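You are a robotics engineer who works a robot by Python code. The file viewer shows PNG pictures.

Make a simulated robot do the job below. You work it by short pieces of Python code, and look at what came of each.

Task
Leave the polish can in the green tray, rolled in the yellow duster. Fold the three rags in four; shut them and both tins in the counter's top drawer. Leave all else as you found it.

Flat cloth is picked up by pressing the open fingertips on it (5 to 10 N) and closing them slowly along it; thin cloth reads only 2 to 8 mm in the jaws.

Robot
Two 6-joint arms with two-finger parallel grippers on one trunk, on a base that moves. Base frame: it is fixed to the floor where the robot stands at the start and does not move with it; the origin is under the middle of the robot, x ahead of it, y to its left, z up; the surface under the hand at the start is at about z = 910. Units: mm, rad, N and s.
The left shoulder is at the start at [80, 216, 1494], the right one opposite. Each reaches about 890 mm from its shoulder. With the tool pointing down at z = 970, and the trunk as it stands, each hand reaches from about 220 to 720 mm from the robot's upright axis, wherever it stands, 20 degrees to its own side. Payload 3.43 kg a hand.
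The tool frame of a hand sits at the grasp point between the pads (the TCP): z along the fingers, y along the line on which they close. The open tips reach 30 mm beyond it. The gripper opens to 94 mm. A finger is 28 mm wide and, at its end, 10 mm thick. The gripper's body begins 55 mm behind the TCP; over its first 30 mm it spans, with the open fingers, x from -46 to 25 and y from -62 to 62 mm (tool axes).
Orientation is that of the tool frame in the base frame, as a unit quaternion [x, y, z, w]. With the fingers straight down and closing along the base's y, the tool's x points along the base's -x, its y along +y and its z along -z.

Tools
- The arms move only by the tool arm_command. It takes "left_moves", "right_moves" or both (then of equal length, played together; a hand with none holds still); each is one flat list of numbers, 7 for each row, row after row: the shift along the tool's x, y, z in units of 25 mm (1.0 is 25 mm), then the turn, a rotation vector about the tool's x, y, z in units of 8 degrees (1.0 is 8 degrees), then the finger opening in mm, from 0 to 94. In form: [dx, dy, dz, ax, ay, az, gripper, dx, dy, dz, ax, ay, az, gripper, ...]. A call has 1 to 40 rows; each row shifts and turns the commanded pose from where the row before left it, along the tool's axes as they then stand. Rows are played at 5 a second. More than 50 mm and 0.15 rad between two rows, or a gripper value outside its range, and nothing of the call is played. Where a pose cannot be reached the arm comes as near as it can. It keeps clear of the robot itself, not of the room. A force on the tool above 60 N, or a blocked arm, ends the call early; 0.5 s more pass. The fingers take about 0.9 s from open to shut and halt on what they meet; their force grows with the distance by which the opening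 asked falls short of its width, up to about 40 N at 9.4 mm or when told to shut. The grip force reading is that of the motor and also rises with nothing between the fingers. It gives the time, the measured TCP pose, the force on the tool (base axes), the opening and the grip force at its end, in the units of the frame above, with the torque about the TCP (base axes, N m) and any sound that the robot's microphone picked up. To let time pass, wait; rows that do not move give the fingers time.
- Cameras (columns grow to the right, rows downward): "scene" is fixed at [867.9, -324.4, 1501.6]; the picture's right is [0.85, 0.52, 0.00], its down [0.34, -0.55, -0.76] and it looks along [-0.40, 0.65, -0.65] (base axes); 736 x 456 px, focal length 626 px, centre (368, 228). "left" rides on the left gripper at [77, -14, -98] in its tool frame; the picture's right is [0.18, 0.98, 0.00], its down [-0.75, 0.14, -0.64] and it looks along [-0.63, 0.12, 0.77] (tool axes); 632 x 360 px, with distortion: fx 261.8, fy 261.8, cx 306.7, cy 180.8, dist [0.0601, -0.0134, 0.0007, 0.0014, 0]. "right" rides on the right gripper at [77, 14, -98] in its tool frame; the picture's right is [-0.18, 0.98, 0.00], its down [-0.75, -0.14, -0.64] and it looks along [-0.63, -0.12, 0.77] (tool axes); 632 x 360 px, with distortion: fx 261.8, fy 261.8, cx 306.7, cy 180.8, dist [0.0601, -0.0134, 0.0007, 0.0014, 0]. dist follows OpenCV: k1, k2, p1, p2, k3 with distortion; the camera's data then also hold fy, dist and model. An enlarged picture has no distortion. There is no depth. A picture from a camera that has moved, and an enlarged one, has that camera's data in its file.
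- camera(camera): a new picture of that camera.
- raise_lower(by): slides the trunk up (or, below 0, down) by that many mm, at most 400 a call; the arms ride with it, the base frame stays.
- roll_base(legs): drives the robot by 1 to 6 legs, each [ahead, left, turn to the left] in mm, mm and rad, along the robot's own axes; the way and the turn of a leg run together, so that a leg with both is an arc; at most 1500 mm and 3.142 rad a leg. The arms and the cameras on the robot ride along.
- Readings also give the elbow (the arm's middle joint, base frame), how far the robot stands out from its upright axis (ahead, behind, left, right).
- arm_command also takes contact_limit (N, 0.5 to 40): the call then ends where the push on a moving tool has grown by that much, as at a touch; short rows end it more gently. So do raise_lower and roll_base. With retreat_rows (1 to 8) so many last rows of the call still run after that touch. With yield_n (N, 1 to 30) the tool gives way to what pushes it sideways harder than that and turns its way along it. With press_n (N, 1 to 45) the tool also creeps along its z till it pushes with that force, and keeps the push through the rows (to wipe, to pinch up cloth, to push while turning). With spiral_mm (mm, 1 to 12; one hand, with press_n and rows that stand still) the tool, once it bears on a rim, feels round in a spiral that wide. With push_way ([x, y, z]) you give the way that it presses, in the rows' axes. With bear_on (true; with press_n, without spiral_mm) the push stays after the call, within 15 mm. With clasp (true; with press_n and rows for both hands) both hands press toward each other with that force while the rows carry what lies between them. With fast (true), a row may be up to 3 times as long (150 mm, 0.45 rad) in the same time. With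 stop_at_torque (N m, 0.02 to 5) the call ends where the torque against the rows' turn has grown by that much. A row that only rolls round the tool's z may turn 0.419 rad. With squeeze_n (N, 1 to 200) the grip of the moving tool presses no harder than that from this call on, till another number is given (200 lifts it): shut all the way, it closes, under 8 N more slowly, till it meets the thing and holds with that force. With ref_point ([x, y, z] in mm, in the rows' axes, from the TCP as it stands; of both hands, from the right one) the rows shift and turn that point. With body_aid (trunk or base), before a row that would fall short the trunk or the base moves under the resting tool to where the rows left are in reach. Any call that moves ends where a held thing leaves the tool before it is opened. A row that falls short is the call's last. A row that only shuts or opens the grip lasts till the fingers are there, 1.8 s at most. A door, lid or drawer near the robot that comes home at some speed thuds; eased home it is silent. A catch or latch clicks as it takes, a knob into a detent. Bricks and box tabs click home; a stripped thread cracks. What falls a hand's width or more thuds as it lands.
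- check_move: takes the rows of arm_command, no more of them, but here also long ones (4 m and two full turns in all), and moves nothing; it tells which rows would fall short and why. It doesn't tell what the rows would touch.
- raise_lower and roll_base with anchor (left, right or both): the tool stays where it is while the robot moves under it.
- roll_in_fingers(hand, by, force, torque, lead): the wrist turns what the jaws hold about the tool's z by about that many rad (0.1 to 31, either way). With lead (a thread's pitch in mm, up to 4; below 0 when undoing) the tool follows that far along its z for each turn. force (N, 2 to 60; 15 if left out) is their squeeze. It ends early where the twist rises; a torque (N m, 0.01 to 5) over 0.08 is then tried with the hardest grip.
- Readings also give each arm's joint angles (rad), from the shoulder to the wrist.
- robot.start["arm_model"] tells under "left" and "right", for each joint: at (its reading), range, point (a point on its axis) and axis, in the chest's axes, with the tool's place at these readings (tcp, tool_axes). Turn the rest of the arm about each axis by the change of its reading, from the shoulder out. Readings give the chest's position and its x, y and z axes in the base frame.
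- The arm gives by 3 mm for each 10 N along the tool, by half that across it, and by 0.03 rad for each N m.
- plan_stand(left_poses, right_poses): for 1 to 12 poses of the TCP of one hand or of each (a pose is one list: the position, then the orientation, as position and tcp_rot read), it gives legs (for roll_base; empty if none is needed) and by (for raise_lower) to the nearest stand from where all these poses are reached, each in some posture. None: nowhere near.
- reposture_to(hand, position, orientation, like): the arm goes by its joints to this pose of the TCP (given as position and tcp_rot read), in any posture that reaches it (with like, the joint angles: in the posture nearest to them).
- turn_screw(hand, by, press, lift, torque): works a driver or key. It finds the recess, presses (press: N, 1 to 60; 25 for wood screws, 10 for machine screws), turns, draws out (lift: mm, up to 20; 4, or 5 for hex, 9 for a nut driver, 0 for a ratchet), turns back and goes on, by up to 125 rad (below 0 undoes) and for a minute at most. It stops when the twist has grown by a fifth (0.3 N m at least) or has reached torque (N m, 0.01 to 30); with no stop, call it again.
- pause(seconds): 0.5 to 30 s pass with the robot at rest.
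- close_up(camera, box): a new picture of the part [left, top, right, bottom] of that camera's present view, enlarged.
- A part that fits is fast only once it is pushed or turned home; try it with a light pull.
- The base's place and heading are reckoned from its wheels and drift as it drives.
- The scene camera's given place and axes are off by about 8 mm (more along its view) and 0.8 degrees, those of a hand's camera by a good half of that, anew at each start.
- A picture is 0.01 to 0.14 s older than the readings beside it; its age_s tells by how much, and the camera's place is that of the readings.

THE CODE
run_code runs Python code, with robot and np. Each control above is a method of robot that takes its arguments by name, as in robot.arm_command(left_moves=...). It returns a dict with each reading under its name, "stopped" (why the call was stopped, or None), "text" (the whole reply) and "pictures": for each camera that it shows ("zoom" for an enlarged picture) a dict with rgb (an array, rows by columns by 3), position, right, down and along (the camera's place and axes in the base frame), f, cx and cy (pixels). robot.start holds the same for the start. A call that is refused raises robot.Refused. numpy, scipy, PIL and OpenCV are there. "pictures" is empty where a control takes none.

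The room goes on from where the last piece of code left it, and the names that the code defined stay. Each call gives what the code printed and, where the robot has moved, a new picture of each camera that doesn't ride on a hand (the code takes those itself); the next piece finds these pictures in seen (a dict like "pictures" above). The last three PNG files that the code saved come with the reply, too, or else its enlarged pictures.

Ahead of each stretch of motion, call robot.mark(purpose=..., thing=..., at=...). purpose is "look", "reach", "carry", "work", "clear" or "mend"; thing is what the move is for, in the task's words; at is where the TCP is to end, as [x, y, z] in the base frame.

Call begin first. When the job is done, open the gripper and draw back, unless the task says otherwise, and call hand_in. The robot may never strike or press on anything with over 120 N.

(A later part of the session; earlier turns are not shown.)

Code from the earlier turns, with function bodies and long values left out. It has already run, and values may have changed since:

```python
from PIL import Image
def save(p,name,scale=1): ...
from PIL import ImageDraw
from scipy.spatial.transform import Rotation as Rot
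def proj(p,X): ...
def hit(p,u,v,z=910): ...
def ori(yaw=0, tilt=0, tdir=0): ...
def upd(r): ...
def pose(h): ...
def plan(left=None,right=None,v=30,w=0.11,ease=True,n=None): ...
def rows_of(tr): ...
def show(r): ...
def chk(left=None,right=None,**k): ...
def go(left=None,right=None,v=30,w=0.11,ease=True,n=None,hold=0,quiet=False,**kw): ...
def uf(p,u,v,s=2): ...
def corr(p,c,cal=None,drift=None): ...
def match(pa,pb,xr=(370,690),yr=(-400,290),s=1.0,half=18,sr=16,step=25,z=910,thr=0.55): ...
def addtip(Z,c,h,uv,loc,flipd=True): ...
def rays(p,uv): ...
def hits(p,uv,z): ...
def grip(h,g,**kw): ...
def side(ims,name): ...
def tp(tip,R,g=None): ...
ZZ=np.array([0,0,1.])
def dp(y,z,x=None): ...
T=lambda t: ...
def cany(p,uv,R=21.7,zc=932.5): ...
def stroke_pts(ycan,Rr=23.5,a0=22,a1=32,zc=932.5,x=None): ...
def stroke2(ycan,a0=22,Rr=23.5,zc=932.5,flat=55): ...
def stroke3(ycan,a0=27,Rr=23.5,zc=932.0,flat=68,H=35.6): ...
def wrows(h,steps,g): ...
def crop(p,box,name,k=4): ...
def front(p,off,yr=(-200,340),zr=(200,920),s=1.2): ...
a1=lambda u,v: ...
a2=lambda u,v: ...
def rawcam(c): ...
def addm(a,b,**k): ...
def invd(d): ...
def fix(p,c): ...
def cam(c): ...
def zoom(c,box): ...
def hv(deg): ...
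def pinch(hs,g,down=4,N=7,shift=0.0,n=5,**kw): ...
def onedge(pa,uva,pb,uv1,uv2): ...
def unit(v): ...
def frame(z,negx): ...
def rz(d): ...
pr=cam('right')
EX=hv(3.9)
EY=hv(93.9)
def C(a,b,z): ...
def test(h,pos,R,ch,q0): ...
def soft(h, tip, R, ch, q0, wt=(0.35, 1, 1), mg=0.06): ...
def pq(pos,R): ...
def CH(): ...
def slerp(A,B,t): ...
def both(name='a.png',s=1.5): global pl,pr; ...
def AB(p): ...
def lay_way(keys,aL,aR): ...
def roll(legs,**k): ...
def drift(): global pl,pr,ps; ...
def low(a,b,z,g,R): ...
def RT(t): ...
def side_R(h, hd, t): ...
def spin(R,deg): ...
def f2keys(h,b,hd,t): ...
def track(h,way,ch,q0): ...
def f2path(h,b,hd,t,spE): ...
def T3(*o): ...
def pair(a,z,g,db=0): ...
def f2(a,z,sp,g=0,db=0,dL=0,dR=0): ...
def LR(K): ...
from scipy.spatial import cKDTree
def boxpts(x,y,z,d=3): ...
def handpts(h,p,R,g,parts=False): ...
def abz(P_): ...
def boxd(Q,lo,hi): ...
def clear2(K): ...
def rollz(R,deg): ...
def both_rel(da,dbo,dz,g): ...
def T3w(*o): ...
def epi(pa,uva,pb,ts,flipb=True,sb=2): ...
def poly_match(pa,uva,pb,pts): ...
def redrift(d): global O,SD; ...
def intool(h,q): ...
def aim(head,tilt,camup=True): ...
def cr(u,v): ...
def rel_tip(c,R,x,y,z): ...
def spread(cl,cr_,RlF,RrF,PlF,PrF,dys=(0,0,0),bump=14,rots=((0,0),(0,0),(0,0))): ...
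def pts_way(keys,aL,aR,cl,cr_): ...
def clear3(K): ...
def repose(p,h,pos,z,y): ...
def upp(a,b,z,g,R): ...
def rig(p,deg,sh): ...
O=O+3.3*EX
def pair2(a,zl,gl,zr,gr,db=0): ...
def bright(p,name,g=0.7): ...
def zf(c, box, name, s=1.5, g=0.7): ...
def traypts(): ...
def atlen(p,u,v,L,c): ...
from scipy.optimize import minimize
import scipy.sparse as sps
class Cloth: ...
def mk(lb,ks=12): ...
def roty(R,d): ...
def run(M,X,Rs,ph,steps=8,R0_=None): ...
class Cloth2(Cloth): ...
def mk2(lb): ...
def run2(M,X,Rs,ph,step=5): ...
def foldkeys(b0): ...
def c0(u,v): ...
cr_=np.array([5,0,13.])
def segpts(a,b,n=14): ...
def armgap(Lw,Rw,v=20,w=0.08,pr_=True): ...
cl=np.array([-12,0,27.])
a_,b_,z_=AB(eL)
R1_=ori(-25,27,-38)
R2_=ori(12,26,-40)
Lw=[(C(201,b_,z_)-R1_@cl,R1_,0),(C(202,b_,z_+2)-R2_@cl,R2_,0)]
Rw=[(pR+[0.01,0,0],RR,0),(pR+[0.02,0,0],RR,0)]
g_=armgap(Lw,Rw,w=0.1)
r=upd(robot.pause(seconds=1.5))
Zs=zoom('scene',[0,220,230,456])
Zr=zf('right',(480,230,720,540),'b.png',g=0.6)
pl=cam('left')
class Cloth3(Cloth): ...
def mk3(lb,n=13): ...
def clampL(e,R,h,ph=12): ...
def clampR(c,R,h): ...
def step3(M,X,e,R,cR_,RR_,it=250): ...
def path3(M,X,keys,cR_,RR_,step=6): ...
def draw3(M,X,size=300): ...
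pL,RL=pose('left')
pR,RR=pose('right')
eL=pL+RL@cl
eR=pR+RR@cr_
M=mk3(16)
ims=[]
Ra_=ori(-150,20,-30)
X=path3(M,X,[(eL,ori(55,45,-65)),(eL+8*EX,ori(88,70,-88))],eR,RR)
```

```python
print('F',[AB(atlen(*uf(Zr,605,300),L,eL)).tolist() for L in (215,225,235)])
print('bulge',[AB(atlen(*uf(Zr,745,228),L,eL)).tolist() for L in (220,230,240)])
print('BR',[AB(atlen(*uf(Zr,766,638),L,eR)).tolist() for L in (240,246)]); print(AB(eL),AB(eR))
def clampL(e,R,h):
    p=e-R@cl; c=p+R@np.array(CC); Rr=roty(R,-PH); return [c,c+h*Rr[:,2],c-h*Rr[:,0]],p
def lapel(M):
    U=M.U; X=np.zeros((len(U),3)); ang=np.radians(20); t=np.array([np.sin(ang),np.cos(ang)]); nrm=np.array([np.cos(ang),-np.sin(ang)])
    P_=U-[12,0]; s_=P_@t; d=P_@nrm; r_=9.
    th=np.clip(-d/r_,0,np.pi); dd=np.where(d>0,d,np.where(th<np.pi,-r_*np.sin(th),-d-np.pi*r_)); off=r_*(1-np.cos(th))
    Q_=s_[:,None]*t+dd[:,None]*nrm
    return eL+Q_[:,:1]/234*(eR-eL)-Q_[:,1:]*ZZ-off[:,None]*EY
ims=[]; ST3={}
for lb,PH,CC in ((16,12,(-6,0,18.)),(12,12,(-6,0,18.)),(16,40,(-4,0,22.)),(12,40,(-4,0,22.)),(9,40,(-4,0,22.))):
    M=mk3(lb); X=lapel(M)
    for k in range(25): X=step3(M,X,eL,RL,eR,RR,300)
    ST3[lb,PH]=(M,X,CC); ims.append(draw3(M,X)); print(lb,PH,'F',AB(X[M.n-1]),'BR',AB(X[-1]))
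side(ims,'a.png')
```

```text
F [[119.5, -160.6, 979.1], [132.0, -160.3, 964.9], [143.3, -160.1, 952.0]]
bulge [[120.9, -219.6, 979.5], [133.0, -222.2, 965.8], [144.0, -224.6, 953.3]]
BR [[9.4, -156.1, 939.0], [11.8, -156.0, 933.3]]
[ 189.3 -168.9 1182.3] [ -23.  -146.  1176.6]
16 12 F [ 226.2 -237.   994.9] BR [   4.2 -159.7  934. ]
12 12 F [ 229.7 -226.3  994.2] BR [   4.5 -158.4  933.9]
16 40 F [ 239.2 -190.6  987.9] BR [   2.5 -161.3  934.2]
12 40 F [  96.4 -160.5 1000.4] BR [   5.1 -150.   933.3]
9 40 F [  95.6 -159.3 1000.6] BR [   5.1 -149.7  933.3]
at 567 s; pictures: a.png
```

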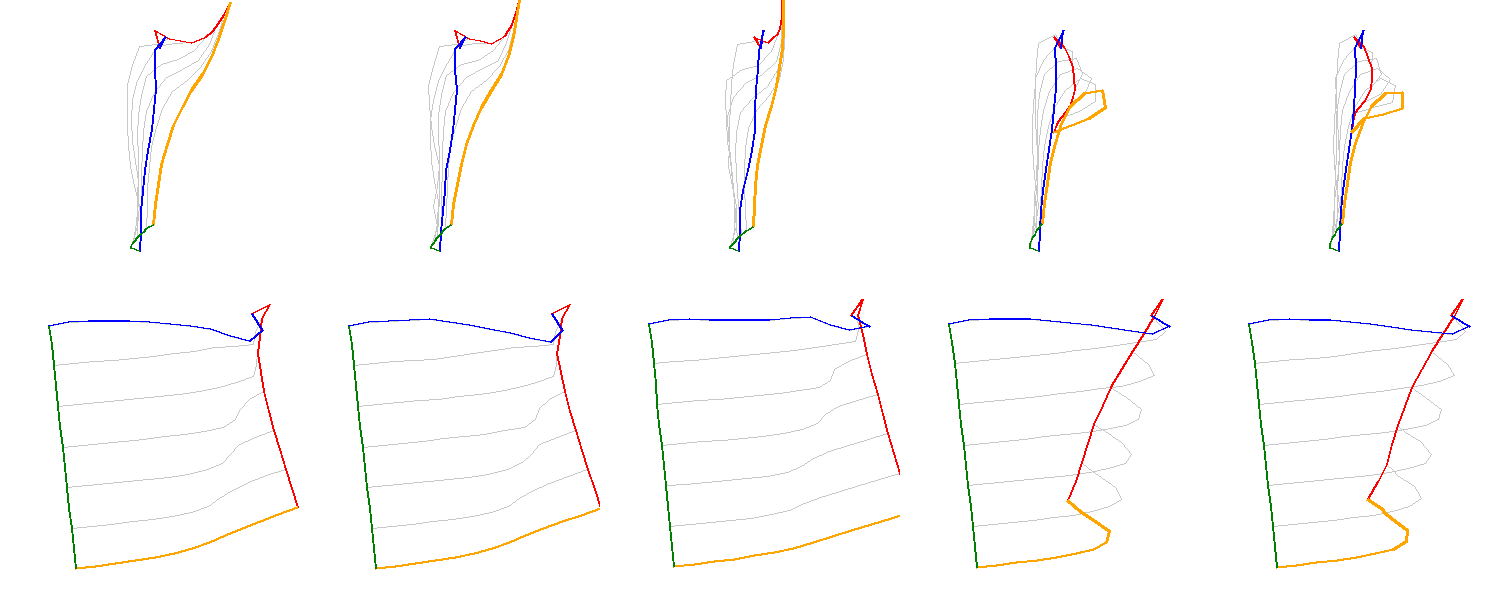

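```python
paths={'side':[(eL+3*EX,ori(50,40,-60)),(eL+8*EX,ori(88,55,-88))],
       'side120':[(eL+3*EX,ori(50,40,-60)),(eL+8*EX,ori(88,55,-88)),(eL+10*EX,ori(120,45,-90))],
       'leanfirst':[(eL+3*EX,ori(15,60,-85)),(eL+8*EX,ori(80,60,-88))],
       'leanR':[(eL,ori(10,45,80))],
       'yaw90':[(eL,ori(88,24,-35))],
       'slack':[(eL-40*EX,ori(50,40,-60)),(eL-40*EX,ori(88,55,-88)),(eL+8*EX,ori(88,55,-88))]}
ims=[]; RES={}
lb,PH=12,40; M,X0,CC=ST3[lb,PH]
for k,ks in paths.items():
    X=path3(M,X0,[(eL,RL)]+ks,eR,RR)
    for i in range(10): X=step3(M,X,*ks[-1],eR,RR,300)
    RES[k]=X; ims.append(draw3(M,X,260)); print(k,'F',AB(X[M.n-1]),'BR',AB(X[-1]))
side(ims,'a.png')
```

```text
side F [  65.7 -145.  1003.5] BR [  -1.9 -141.2  932.7]
side120 F [  64.5 -149.  1008.4] BR [  -1.8 -145.9  932.7]
leanfirst F [  92.8 -145.1  987.7] BR [   2.5 -141.8  932.9]
leanR F [ 241.7 -201.5  977.5] BR [  13.5 -148.   934.3]
yaw90 F [  90.3 -155.4  995.3] BR [  -1.  -148.7  932.9]
slack F [  83.9 -144.4  992.9] BR [   1.1 -142.3  932.9]
at 567 s; pictures: a.png
```

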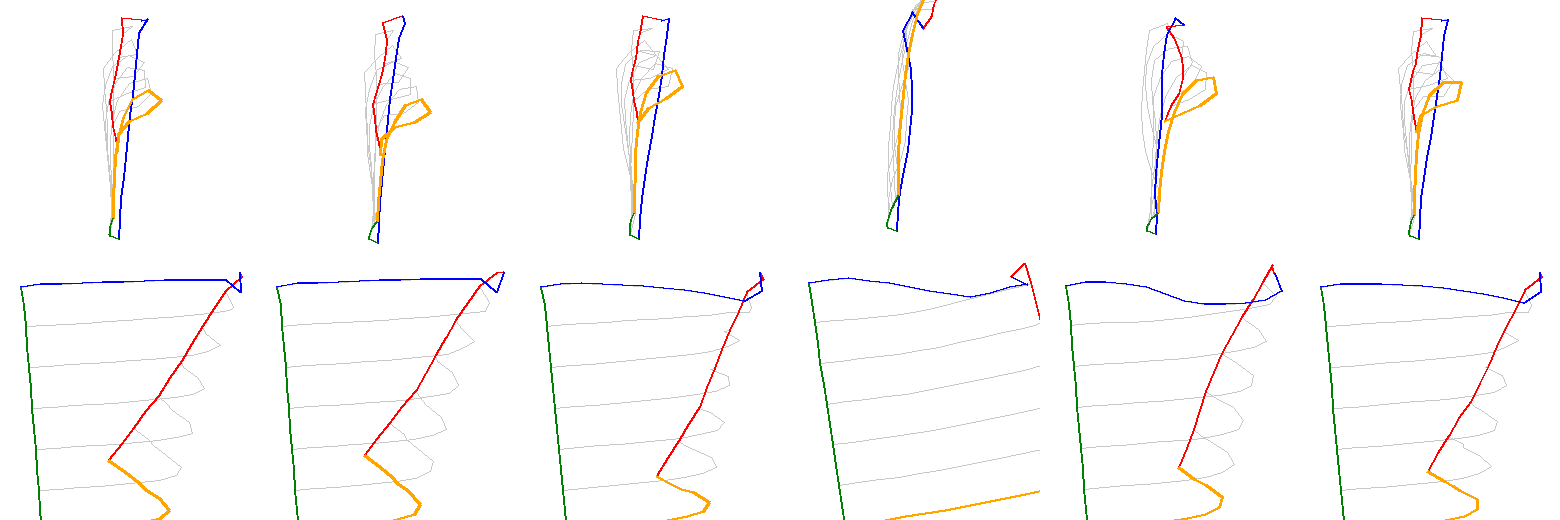

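```python
def path4(M,X,keys,step=6,settle=8):
    for (e0,A,r0,RA),(e1,B,r1,RB) in zip(keys[:-1],keys[1:]):
        n_=max(2,int(np.ceil(np.degrees(Rot.from_matrix(A.T@B).magnitude())/step)),int(np.linalg.norm((r1-e1)-(r0-e0))/8))
        for t in np.linspace(0,1,n_+1)[1:]:
            Xs=X+(e1-e0)/n_; X=step3(M,Xs,e0+(e1-e0)*t,slerp(A,B,t),r0+(r1-r0)*t,slerp(RA,RB,t),200)
    for k in range(settle): X=step3(M,X,*keys[-1],300)
    return X
def rlow(dz,dy=0,L=210): return eL+np.array([-np.sqrt(L*L-dz*dz-dy*dy),dy,-dz])
ims=[]
for lb,PH in ((12,40),):
  M,X0,CC=ST3[lb,PH]
  for nm,R_,r_ in (('0,20,60',ori(0,20,60),eR),('0,35,70',ori(0,35,70),eR),('-30,35,70',ori(-30,35,70),eR),('30,35,70',ori(30,35,70),eR),('0,35,70 low',ori(0,35,70),rlow(90,-20)),('0,50,55 low',ori(0,50,55),rlow(110,-30))):
    X=path4(M,X0,[(eL,RL,eR,RR),(eL,R_,r_,RR)],settle=14); RES[nm]=X; print(nm,'F',AB(X[M.n-1]),'BR',AB(X[-1])); ims.append(draw3(M,X,260))
side(ims,'a.png')
```

```text
0,20,60 F [ 215.6 -244.   986.7] BR [   8.9 -148.2  933.7]
0,35,70 F [ 214.9 -228.6  979.1] BR [  12.2 -147.3  934.1]
-30,35,70 F [ 205.  -230.1  975.8] BR [  12.9 -144.   934. ]
30,35,70 F [ 218.7 -231.2  982.9] BR [   9.3 -150.6  933.9]
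0,35,70 low F [ 179.2 -208.7  976.5] BR [ 117.9 -153.1  880. ]
0,50,55 low F [ 166.7 -209.1  981. ] BR [ 146.8 -149.5  874.5]
at 567 s; pictures: a.png
```

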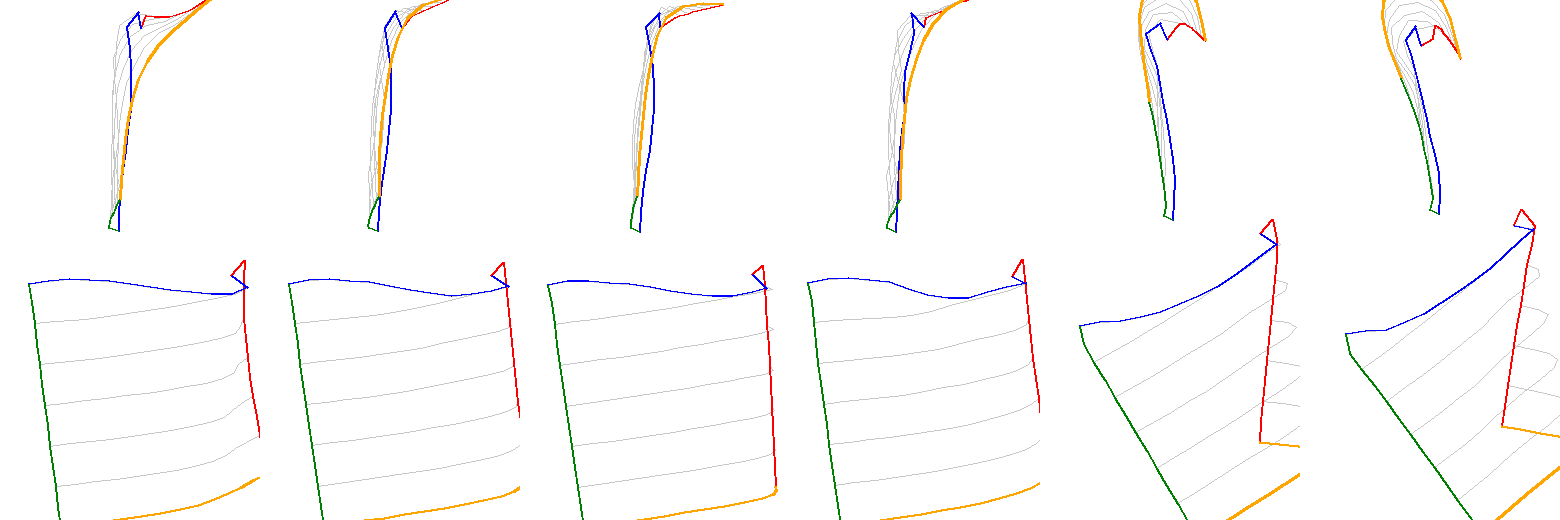

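```python
for bL_,bR_ in ((-270,-290),(-285,-300)):
  for Rl in ((5,28,62),(5,36,65),(5,42,70)):
    for Rr in ((8,36,65),(10,48,70)):
        A=ori(*Rl); B=ori(*Rr); e1=C(188,bL_,1185); r1=C(-23,bR_,1180)
        Lw=[(e1-A@cl,A,0)]; Rw=[(r1-B@cr_,B,0)]
        g_=armgap(Lw,Rw,pr_=False); pl_=plan(Lw,Rw,v=20,w=0.08); r=robot.check_move(**{h+'_moves':rows_of(t) for h,t in pl_.items()})
        print(bL_,Rl,Rr,min(g_),g_[-1],round(cKDTree(handpts('left',*Lw[0])).query(handpts('right',*Rw[0]))[0].min()),r['text'][:110])
```

```text
-270 (5, 28, 62) (8, 36, 65) 115 116 39 every row is in reach
-270 (5, 28, 62) (10, 48, 70) 119 138 43 every row is in reach
-270 (5, 36, 65) (8, 36, 65) 98 98 32 left hand would fall short: row 8 (row 8: the arm would meet the other arm; short by 7.0 mm and 0.052 rad; no 
-270 (5, 36, 65) (10, 48, 70) 115 121 35 every row is in reach
-270 (5, 42, 70) (8, 36, 65) 88 89 32 left hand would fall short: row 5, 8, 11 (row 5: the arm would meet the other arm; short by 6.0 mm and 0.052 r
-270 (5, 42, 70) (10, 48, 70) 108 115 35 left hand would fall short: row 6, 10 (row 6: the arm would meet the other arm; short by 5.0 mm and 0.035 rad;
-285 (5, 28, 62) (8, 36, 65) 116 119 39 every row is in reach
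-285 (5, 28, 62) (10, 48, 70) 119 141 43 every row is in reach
-285 (5, 36, 65) (8, 36, 65) 100 100 33 left hand would fall short: row 8 (row 8: the arm would meet the other arm; short by 7.0 mm and 0.052 rad; no 
-285 (5, 36, 65) (10, 48, 70) 116 125 36 every row is in reach
-285 (5, 42, 70) (8, 36, 65) 90 94 33 left hand would fall short: row 5, 8, 11 (row 5: the arm would meet the other arm; short by 7.0 mm and 0.052 r
-285 (5, 42, 70) (10, 48, 70) 109 120 35 left hand would fall short: row 6 (row 6: the arm would meet the other arm; short by 6.0 mm and 0.035 rad; the
at 567 s; pictures: scene
```

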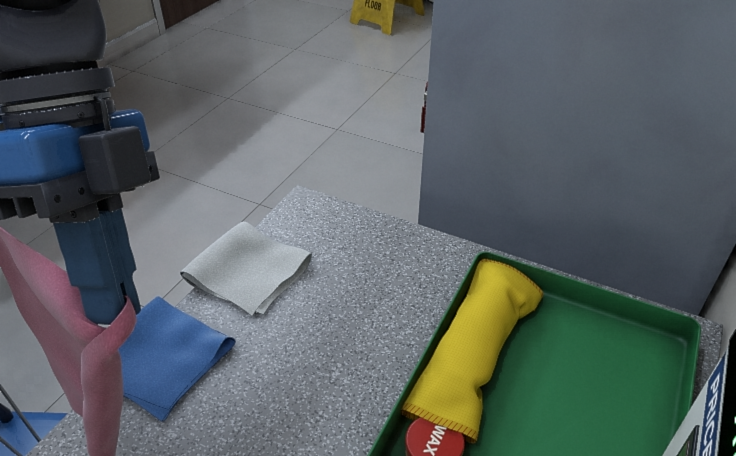

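```python
A=ori(5,36,65); B=ori(10,51,72)
K=[(C(189,-205,1184),slerp(RL,A,0.25),C(-22,-200,1178),slerp(RR,B,0.7)),(C(188,-280,1186),A,C(-23,-295,1181),B)]
Lw=[(k[0]-k[1]@cl,k[1],0) for k in K]; Rw=[(k[2]-k[3]@cr_,k[3],0) for k in K]
g_=armgap(Lw,Rw); r=chk(Lw,Rw,v=16,w=0.08); clear2(list(zip(Lw,Rw)))
if 'every row' in r['text'] and min(g_)>115:
    robot.mark(purpose='carry',thing='pink rag',at=[float(x) for x in Lw[-1][0]])
    r=go(Lw,Rw,v=16,w=0.08)
    r=upd(robot.pause(seconds=3)); both()
```

```text
gap [119, 122, 128, 134, 140, 141, 140, 138, 135, 133, 131, 130, 129, 128, 128]
14 rows: every row is in reach
hands 43 slab 247.8 over top 255
hands 36 slab 251.3 over top 260
left miss [1.9 0.1 1.6] ang 0.6
right miss [-0.3 -0.1 -0.7] ang 0.3
t 570.4 stopped: None chest [-78.7, -233.4, 1504.7]
  left [562.7, -277.3, 1205.9] z [0.25, 0.53, -0.81] y [-0.17, 0.85, 0.51] F [-0.7, 2.1, -0.3] open 1.7 gf 39.9
  right [370.7, -301.9, 1190.3] z [0.24, 0.74, -0.63] y [-0.27, 0.67, 0.69] F [4.6, -1.5, -1.4] open 1.9 gf 39.7
   left joints allow a turn about the tool's z of [3.491, -2.443]
   right joints allow a turn about the tool's z of [1.396, -3.142]
   stops so far 2
at 573 s; pictures: scene, a.png
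```

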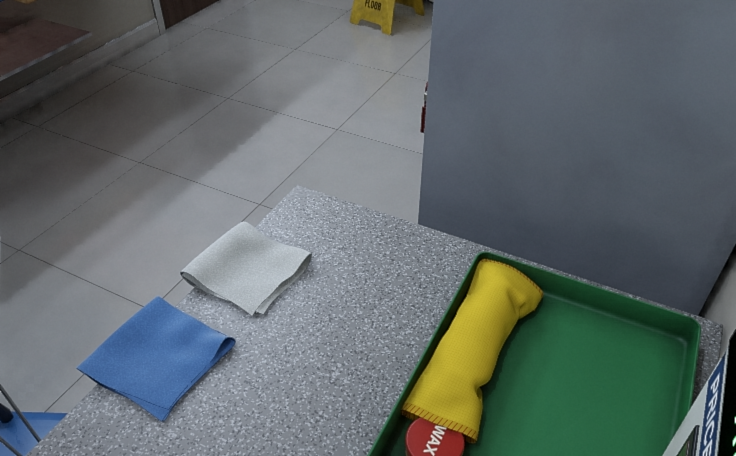

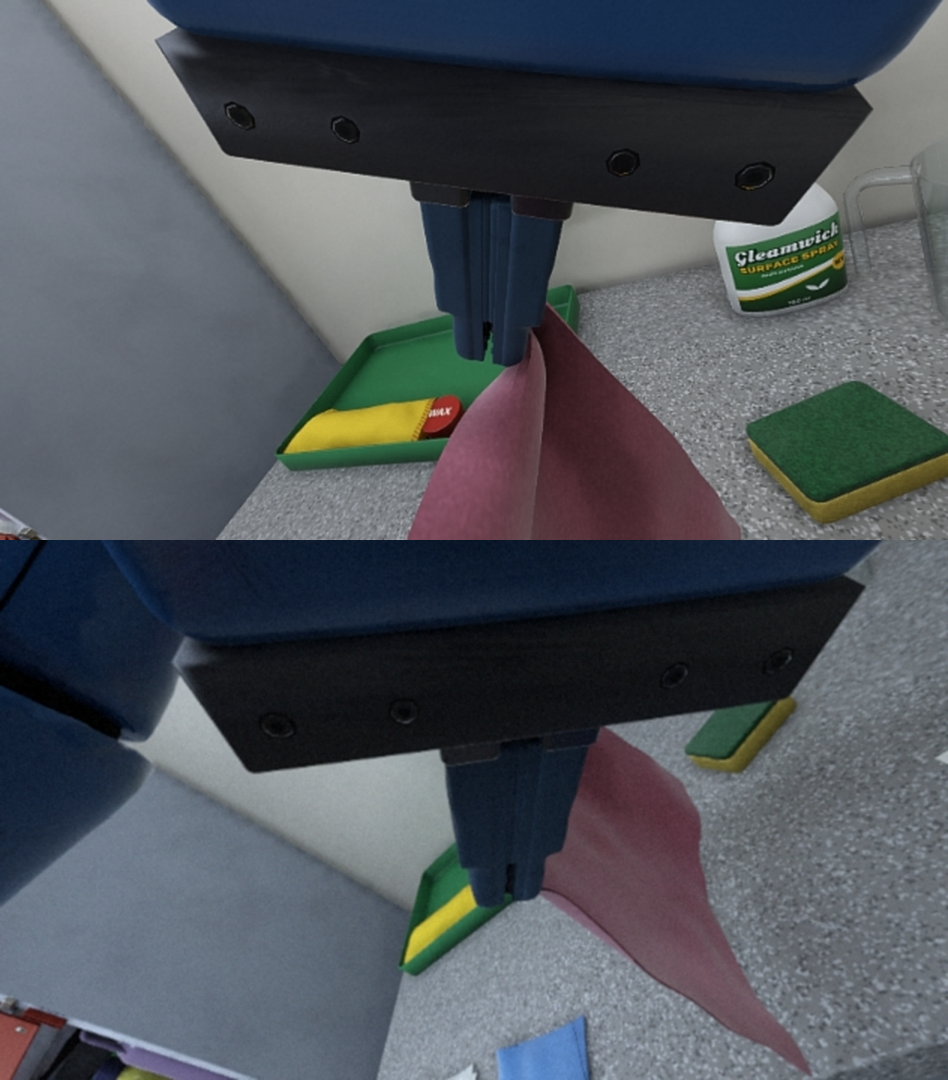

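```python
pL,RL=pose('left'); pR,RR=pose('right'); eL=pL+RL@cl; eR=pR+RR@cr_; print(AB(eL),AB(eR))
Zr=zf('right',(520,170,840,540),'b.png',g=0.6)
Zl=zf('left',(380,250,780,540),'c.png',g=0.6)
M,X0,CC=ST3[12,40]; PH=40
X=RES['0,35,70']; X=X+(eL-C(189.3,-168.9,1182.3))
for k in range(20): X=step3(M,X,eL,RL,eR,RR,300)
Xh=X; print('F',AB(X[M.n-1]),'BR',AB(X[-1])); draw3(M,X).save('a.png')
n=M.n; G=X.reshape(n,n,3)
I=Image.open('b.png'); D=ImageDraw.Draw(I)
for P_,col in ((G[0],'red'),(G[:,-1],'orange'),(G[-1],'green')): D.line([tuple(x) for x in (np.array(Zr['rgb'].shape[1::-1])-proj(Zr,P_))*2],fill=col,width=2)
I.save('b.png')
```

```text
[ 189.9 -279.9 1187.3] [ -23.2 -295.  1180.3]
F [ 218.6 -339.5  985.4] BR [   8.6 -286.1  941.9]
at 573 s; pictures: c.png, a.png, b.png
```

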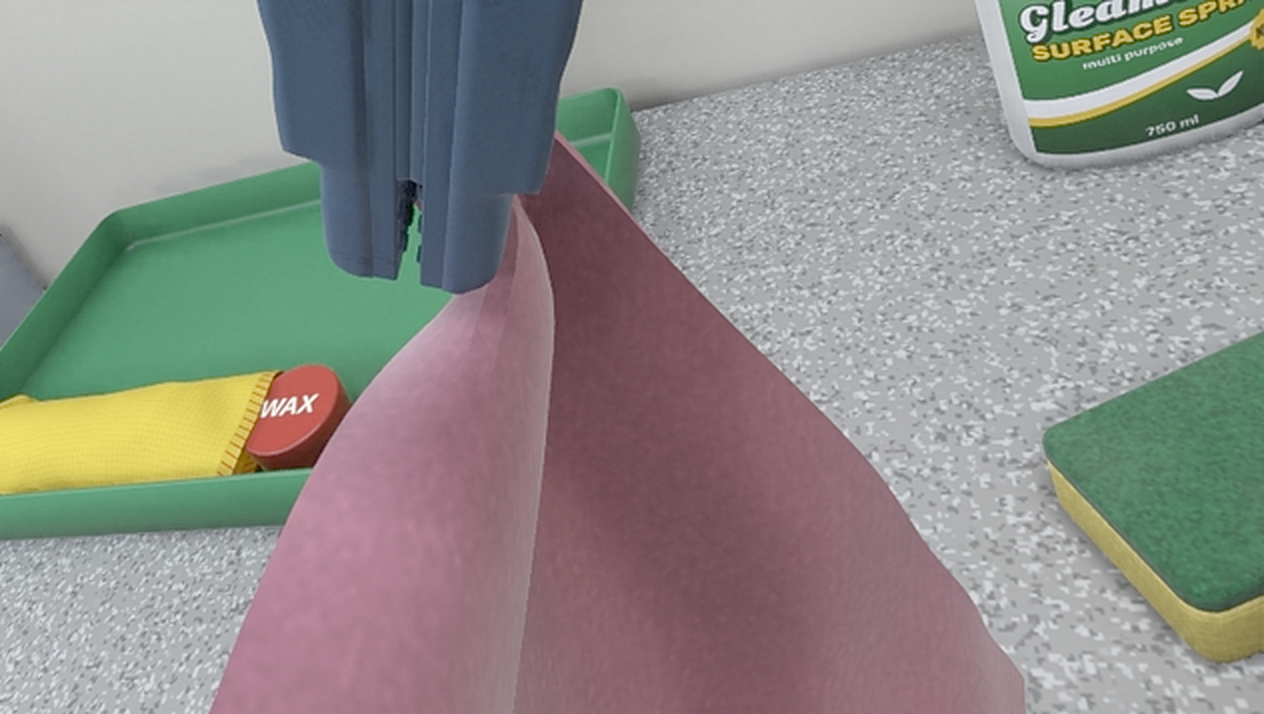

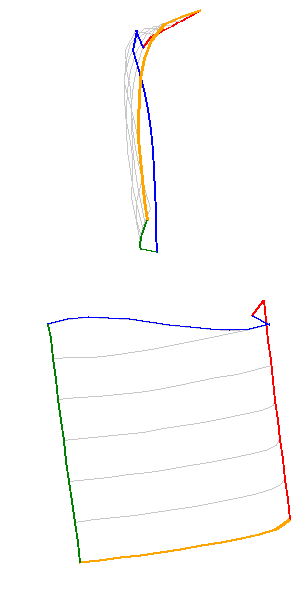

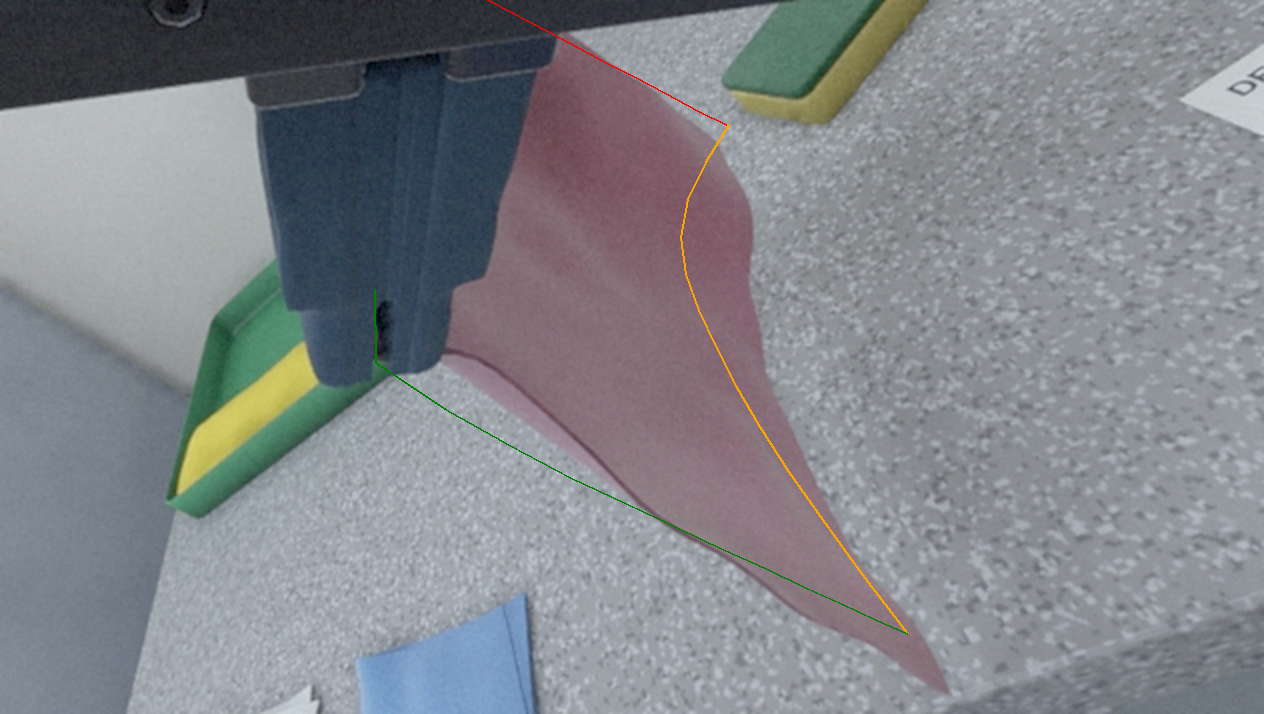

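```python
def solve5(s,X,XF,fingers,it=250,mu=0.35,shift=None):
    Xold=X.copy(); X=X.copy()
    X[s.fix]=XF; X0=X[s.free].copy(); rr=s.rr; c=Xold.mean(0)
    on=((X0-O)@EX>-3); touch=on&(X0[:,2]<913.2); mf=s.m[s.free]*touch*mu
    def f(y):
        X[s.free]=X0+s.Pm@y.reshape(-1,3); d=s.D@X; l=np.linalg.norm(d,axis=1); e=l-s.l0; QX=s.Q@(X-c)
        G=s.D.T@(d*(s.k*e/l)[:,None])+QX; G[:,2]+=s.m; En=0.5*(s.k*e*e).sum()+0.5*((X-c)*QX).sum()+s.m@(X[:,2]-c[2])
        Y=s.W@X; GY=np.zeros_like(Y); pr_=cKDTree(Y).query_pairs(rr,output_type='ndarray'); pr_=pr_[s.far2[pr_[:,0],pr_[:,1]]]
        if len(pr_):
            dd=Y[pr_[:,0]]-Y[pr_[:,1]]; ll=np.linalg.norm(dd,axis=1); En+=150*((rr-ll)**2).sum(); g=dd*(-300*(rr-ll)/ll)[:,None]; np.add.at(GY,pr_[:,0],g); np.add.at(GY,pr_[:,1],-g)
        for (p,R,ok) in fingers:
            T=(Y[ok]-p)@R; Q_=np.clip(T,[-6,-3,-60],[6,3,22]); dv=T-Q_; dl=np.linalg.norm(dv,axis=1)+1e-9; pen=np.maximum(0,9-dl); En+=500*(pen**2).sum(); GY[ok]+=(-1000*pen/dl)[:,None]*dv@R.T
        G+=s.W.T@GY; Xf=X[s.free]; dX=Xf-X0; Gf=G[s.free]
        En+=0.5*s.damp*(dX**2).sum(); Gf+=s.damp*dX
        pen=np.maximum(0,912.5-Xf[:,2])*on; En+=400*(pen**2).sum(); Gf[:,2]-=800*pen
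        sl=np.sqrt((dX[:,:2]**2).sum(1)+0.3**2); En+=mf@sl; Gf[:,:2]+=dX[:,:2]*(mf/sl)[:,None]
        return En,(s.Pm.T@Gf).ravel()
    o=minimize(f,np.zeros(X0.size),jac=True,method='L-BFGS-B',options=dict(maxiter=it,maxcor=15,ftol=1e-12)); X[s.free]=X0+s.Pm@o.x.reshape(-1,3); return X
def path5(M,X,keys,ds=7):
    out=[]
    for (e0,A,r0,RA),(e1,B,r1,RB) in zip(keys[:-1],keys[1:]):
        n_=max(2,int(np.degrees(Rot.from_matrix(A.T@B).magnitude())/5),int(np.linalg.norm(e1-e0)/ds))
        for t in np.linspace(0,1,n_+1)[1:]:
            R=slerp(A,B,t); fl,p=clampL(e0+(e1-e0)*t,R,M.h); X=solve5(M,X,np.array(fl+clampR(r0+(r1-r0)*t,slerp(RA,RB,t),M.h)),[(p,R,M.okL)])
        out.append(X)
    return out
def release(M,X):
    M2=mk3(M.lb); M2.setup([M.n*(M.n//2)+M.n-1]); M2.damp=8
    for k in range(25): X=solve5(M2,X,X[M2.fix],[],150)
    return X
def draw5(M,X,size=330):
    n=M.n; I=Image.new('RGB',(size,size),'white'); D=ImageDraw.Draw(I); G=abz(X).reshape(n,n,3); w=lambda P:[((-70-p[1]),size-50-p[0]) for p in P]
    for j in range(0,n,2): D.line(w(G[:,j]),fill=(200,200,200))
    D.line([(0,size-50),(size,size-50)],fill='black'); D.line(w(G[0]),fill='red',width=2); D.line(w(G[:,0]),fill='blue',width=2); D.line(w(G[:,-1]),fill='orange',width=3); D.line(w(G[-1]),fill='green',width=2); return I
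def corners(M,X): n=M.n; return 'FL %s F %s | BL %s BR %s'%(AB(X[0]).round(),AB(X[n-1]).round(),AB(X[n*(n-1)]).round(),AB(X[-1]).round())
def K5(a,bl,zl,Rl,ar,br,zr,Rr): return (C(a,bl,zl),ori(*Rl),C(ar,br,zr),ori(*Rr))
k0=(eL,RL,eR,RR)
drag=[k0,K5(189,-290,1135,(10,30,55),-24,-300,1152,(8,46,72)),K5(189,-225,1098,(15,24,40),-24,-230,1118,(6,42,74)),K5(189,-160,1052,(20,21,20),-24,-162,1070,(5,40,76)),K5(189,-104,1008,(25,20,5),-24,-104,1020,(4,38,78))]
Xs=path5(M,Xh,drag); ims=[draw5(M,x) for x in Xs]; print(corners(M,Xs[-1])); side(ims,'a.png'); Xd=Xs[-1]
```

```text
FL [ 180. -107. 1010.] F [ 217. -266.  912.] | BL [ -24. -104. 1020.] BR [  -8. -255.  875.]
at 573 s; pictures: a.png
```

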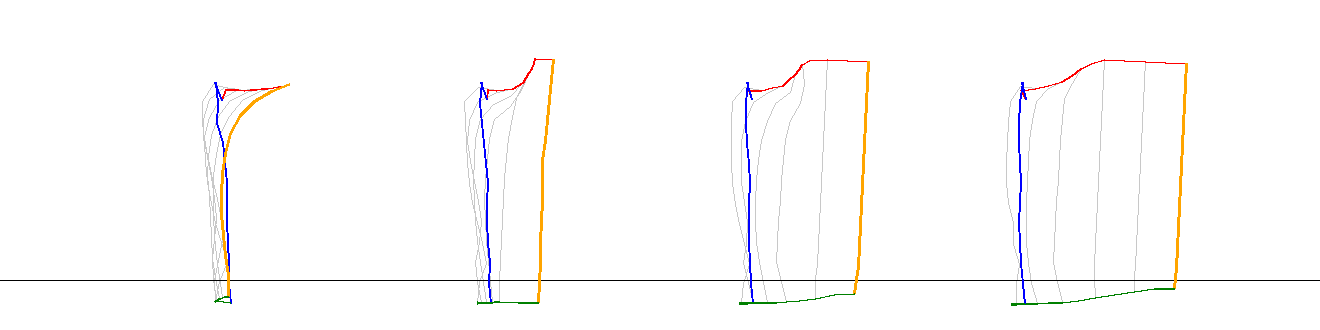

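```python
ims=[]
for nm,R1_,R2_,R3_,aL,bL_ in (('y25',(25,20,10),(25,20,25),(25,20,40),189,-250),('y80',(45,20,0),(65,18,10),(80,18,25),192,-250),('y80b',(45,20,0),(65,18,10),(80,18,25),192,-235),('y60R',(40,20,20),(50,25,45),(60,30,60),192,-245)):
    ks=[drag[-1],K5(189,-155,1002,R1_,-24,-157,1017,(4,36,80)),K5(190,-210,975,R2_,-24,-210,991,(4,34,82)),K5(aL,bL_,930,R3_,-24,-236,943,(4,32,84))]
    Xe=path5(M,Xd,ks)[-1]; Xr=release(M,Xe); print(nm,corners(M,Xe)); print('   rel',corners(M,Xr)); ims+=[draw5(M,Xe,300),draw5(M,Xr,300)]
side(ims[:4],'a.png'); side(ims[4:],'b.png')
```

```text
y25 FL [ 180. -254.  932.] F [ 217. -274.  912.] | BL [ -24. -236.  943.] BR [ -27. -253.  904.]
   rel FL [ 179. -266.  920.] F [ 217. -274.  912.] | BL [ -24. -254.  912.] BR [ -14. -255.  891.]
y80 FL [ 189. -258.  933.] F [ 206. -280.  912.] | BL [ -24. -236.  943.] BR [  -6. -239.  880.]
   rel FL [ 160. -274.  920.] F [ 206. -280.  912.] | BL [ -20. -238.  882.] BR [   2. -256.  912.]
y80b FL [ 189. -243.  933.] F [ 213. -269.  912.] | BL [ -24. -236.  943.] BR [  -1. -262.  871.]
   rel FL [ 212. -268.  922.] F [ 213. -269.  912.] | BL [ -22. -259.  891.] BR [ -14. -260.  876.]
y60R FL [ 187. -253.  930.] F [ 216. -270.  912.] | BL [ -24. -236.  943.] BR [ -30. -254.  912.]
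   rel FL [ 178. -263.  920.] F [ 216. -271.  912.] | BL [ -22. -256.  900.] BR [ -12. -254.  876.]
at 573 s; pictures: a.png, b.png
```

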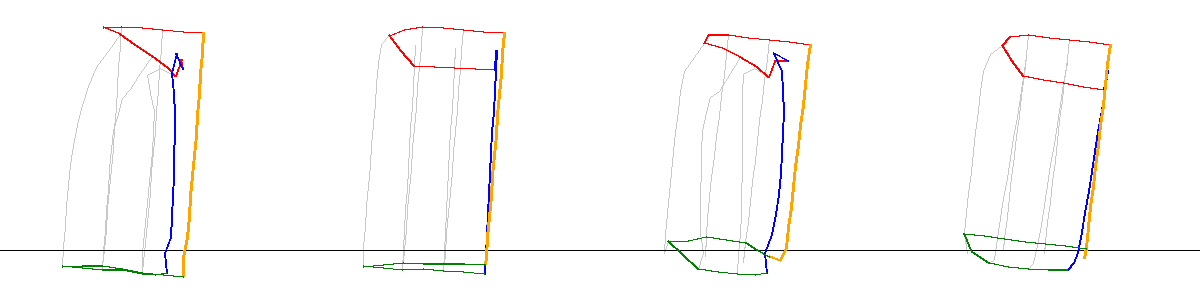

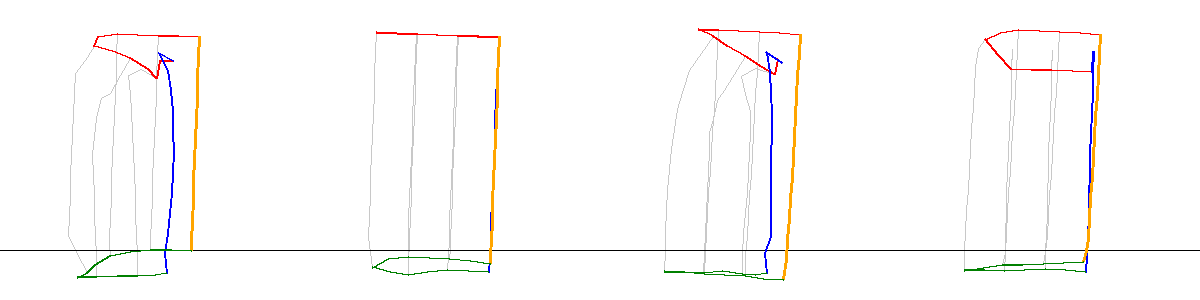

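```python
ims=[]; OUT={}
for nm,Rd,Re,aL,bL_ in (('side55',[(20,28,45),(45,22,-10),(70,35,-60)],[(85,48,-82),(92,52,-90),(95,55,-93),(95,55,-93)],202,-240),('side35',[(15,30,50),(35,22,10),(55,25,-40)],[(70,30,-60),(80,33,-68),(85,35,-72),(85,35,-72)],198,-240)):
    ks=[k0,K5(189,-290,1135,Rd[0],-24,-300,1152,(8,46,72)),K5(191,-225,1102,Rd[1],-24,-230,1118,(6,40,74)),K5(195,-160,1058,Rd[2],-24,-162,1070,(5,30,76)),K5(aL-2,-104,1014,Re[0],-24,-104,1020,(4,22,78)),
        K5(aL,-155,1010,Re[1],-24,-157,1017,(4,22,80)),K5(aL,-208,982,Re[2],-24,-210,991,(4,22,82)),K5(aL,bL_,932,Re[3],-24,-236,943,(4,22,84))]
    Xs=path5(M,Xh,ks); Xe=Xs[-1]; Xr=release(M,Xe); OUT[nm]=Xs; print(nm,corners(M,Xs[3])); print('   end',corners(M,Xe)); print('   rel',corners(M,Xr)); side([draw5(M,x,300) for x in (Xs[1],Xs[3],Xs[5],Xe,Xr)],'a.png' if nm=='side55' else 'b.png')
```

```text
side55 FL [ 198. -106. 1023.] F [ 224. -264.  912.] | BL [ -24. -104. 1020.] BR [ -16. -268.  897.]
   end FL [ 203. -241.  941.] F [ 226. -265.  912.] | BL [ -24. -236.  943.] BR [ -12. -270.  895.]
   rel FL [ 212. -231.  922.] F [ 226. -266.  912.] | BL [ -20. -254.  902.] BR [ -11. -271.  894.]
side35 FL [ 191. -108. 1021.] F [ 227. -262.  912.] | BL [ -24. -104. 1020.] BR [ -12. -269.  897.]
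   end FL [ 196. -244.  940.] F [ 230. -273.  912.] | BL [ -24. -236.  943.] BR [  -4. -293.  894.]
   rel FL [ 220. -239.  922.] F [ 230. -273.  912.] | BL [ -15. -252.  907.] BR [  -4. -294.  894.]
at 573 s; pictures: a.png, b.png
```

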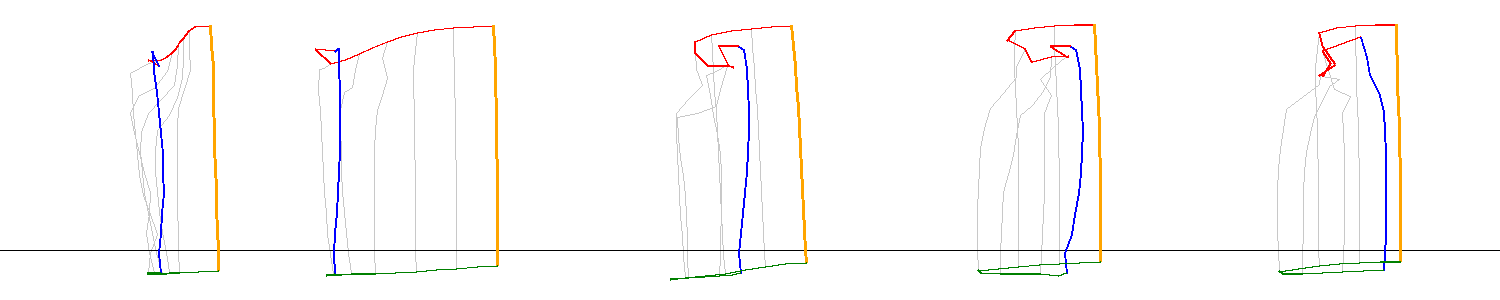

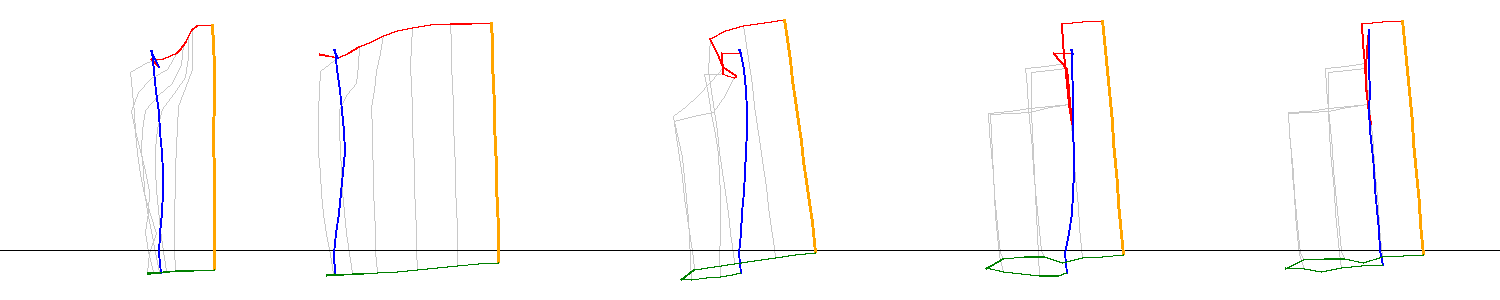

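```python
dragR=[K5(187,-290,1138,(10,30,55),-26,-300,1154,(8,47,72)),K5(187,-228,1100,(15,24,38),-26,-232,1119,(6,44,74)),K5(187,-162,1054,(20,21,12),-26,-164,1070,(5,42,76)),K5(187,-106,1008,(27,21,-8),-26,-106,1020,(4,40,78))]
def toW(K): return [(k[0]-k[1]@cl,k[1],0) for k in K],[(k[2]-k[3]@cr_,k[3],0) for k in K]
Lw,Rw=toW(dragR); g_=armgap(Lw,Rw); r=chk(Lw,Rw,v=16,w=0.08); clear2(list(zip(Lw,Rw)))
if 'every row' in r['text'] and min(g_)>115:
    robot.mark(purpose='work',thing='pink rag, first fold',at=[float(x) for x in Lw[-1][0]])
    r=go(Lw[:2],Rw[:2],v=15,w=0.08)
    both()
```

```text
gap [130, 129, 128, 127, 128, 126, 123, 122, 124, 127, 130, 134, 137, 139, 142, 145, 146]
20 rows: every row is in reach
hands 28 slab 212.7 over top 213
hands 22 slab 175.9 over top 176
hands 20 slab 131.5 over top 131
hands 23 slab 85.5 over top 86
left miss [-1.3  0.2 -0.7] ang 0.3
right miss [ 0.4 -0.8 -0.7] ang 0.4
t 575.9 stopped: None chest [-78.7, -233.2, 1504.7]
  left [553.7, -220.2, 1119.5] z [0.32, 0.25, -0.91] y [-0.29, 0.94, 0.16] F [-4.4, -0.4, 1.8] open 1.7 gf 40.6
  right [365.0, -239.1, 1129.0] z [0.2, 0.67, -0.72] y [-0.18, 0.74, 0.64] F [6.0, -3.2, -2.5] open 1.9 gf 40.1
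   left joints allow a turn about the tool's z of [3.491, -2.269]
   right joints allow a turn about the tool's z of [1.222, -3.316]
   stops so far 2
at 576 s; pictures: scene, a.png
```

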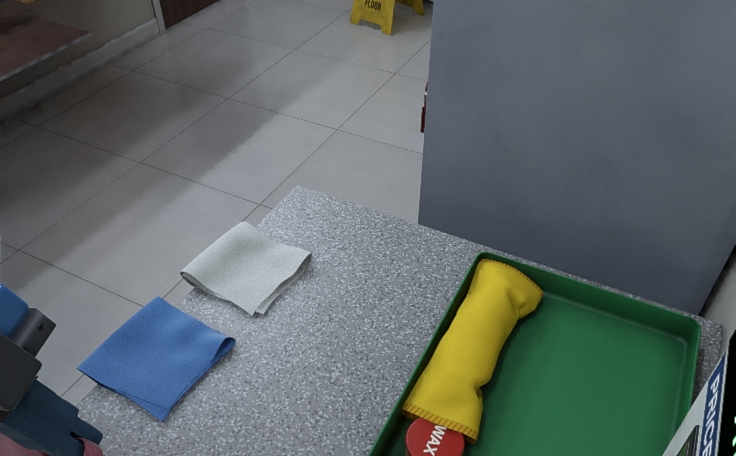

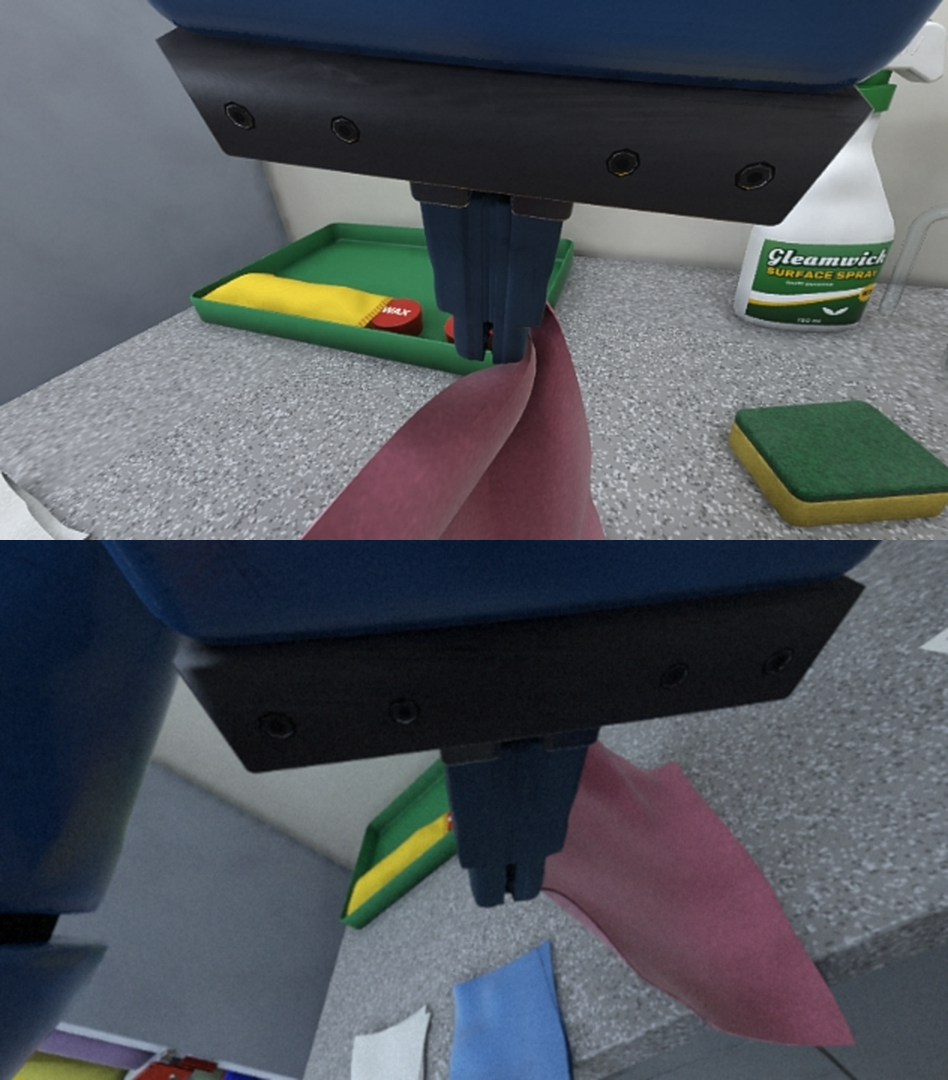

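```python
Zr=zf('right',(560,180,760,320),'b.png',g=0.6)
for nm,uv,z in (('F',(677,763),912),('mid',(745,860),912),('edge',(800,945),912),('BR',(853,1044),905),('BR',(853,1044),912)): print(nm,AB(hit(*uf(pr,uv[0],uv[1]-540,1.5),z)))
print('counter edge',[AB(hit(*uf(pr,u,v-540,1.5),910)).tolist() for u,v in ((815,935),(940,888),(480,1060))])
print('blue',[AB(hit(*uf(pr,u,v-540,1.5),915)).tolist() for u,v in ((549,941),(568,1040))])
```

```text
F [ 203.4 -303.2  912. ]
mid [  75.5 -293.7  912. ]
edge [   9.6 -286.4  912. ]
BR [ -38.6 -276.3  905. ]
BR [ -40.6 -276.6  912. ]
counter edge [[12.5, -296.1, 910.0], [10.1, -355.4, 910.0], [29.2, -22.5, 910.0]]
blue [[95.6, -120.9, 915.0], [11.4, -118.8, 915.0]]
at 576 s; pictures: b.png
```

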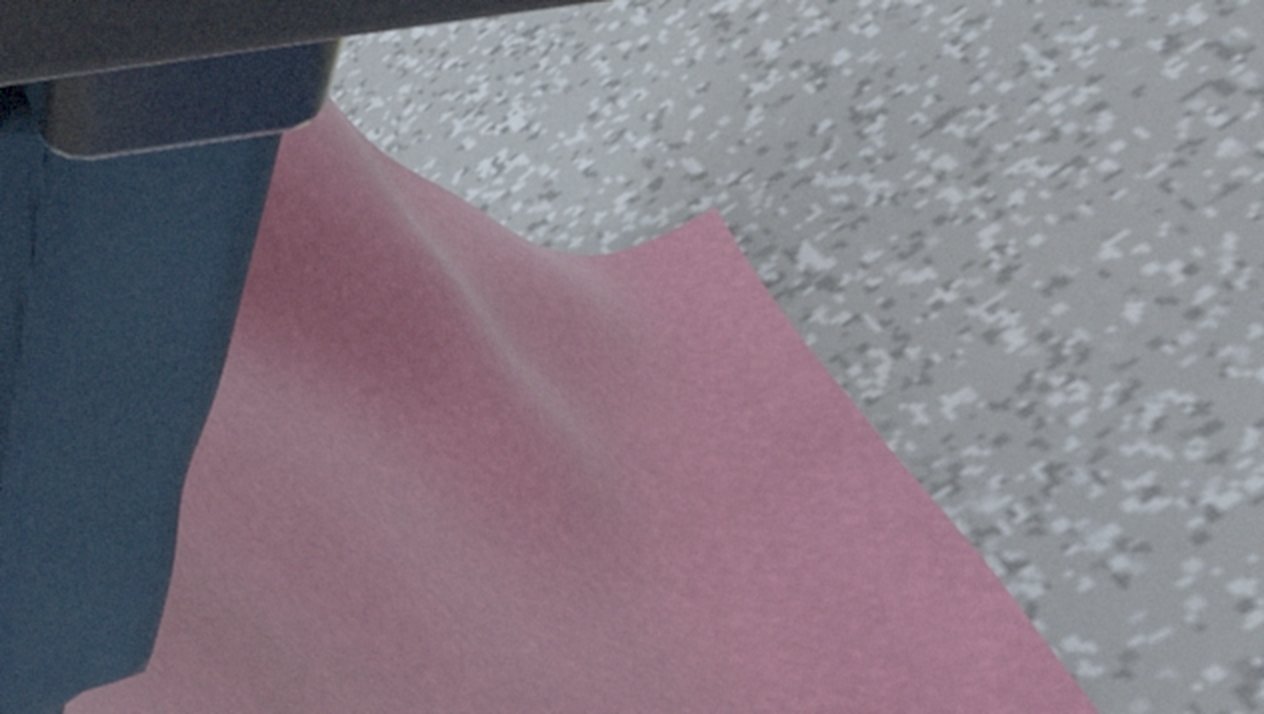

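```python
d_=drift(); print(d_)
Ze=zf('right',(720,310,948,470),'b.png',g=0.6)
```

```text
left 77 [-3.43  1.81  0.  ] [0.71 0.36 0.  ]
right 68 [-5.8  -1.09  0.  ] [1.57 0.72 0.  ]
[-4.12  1.23  0.  ]
at 576 s; pictures: b.png
```

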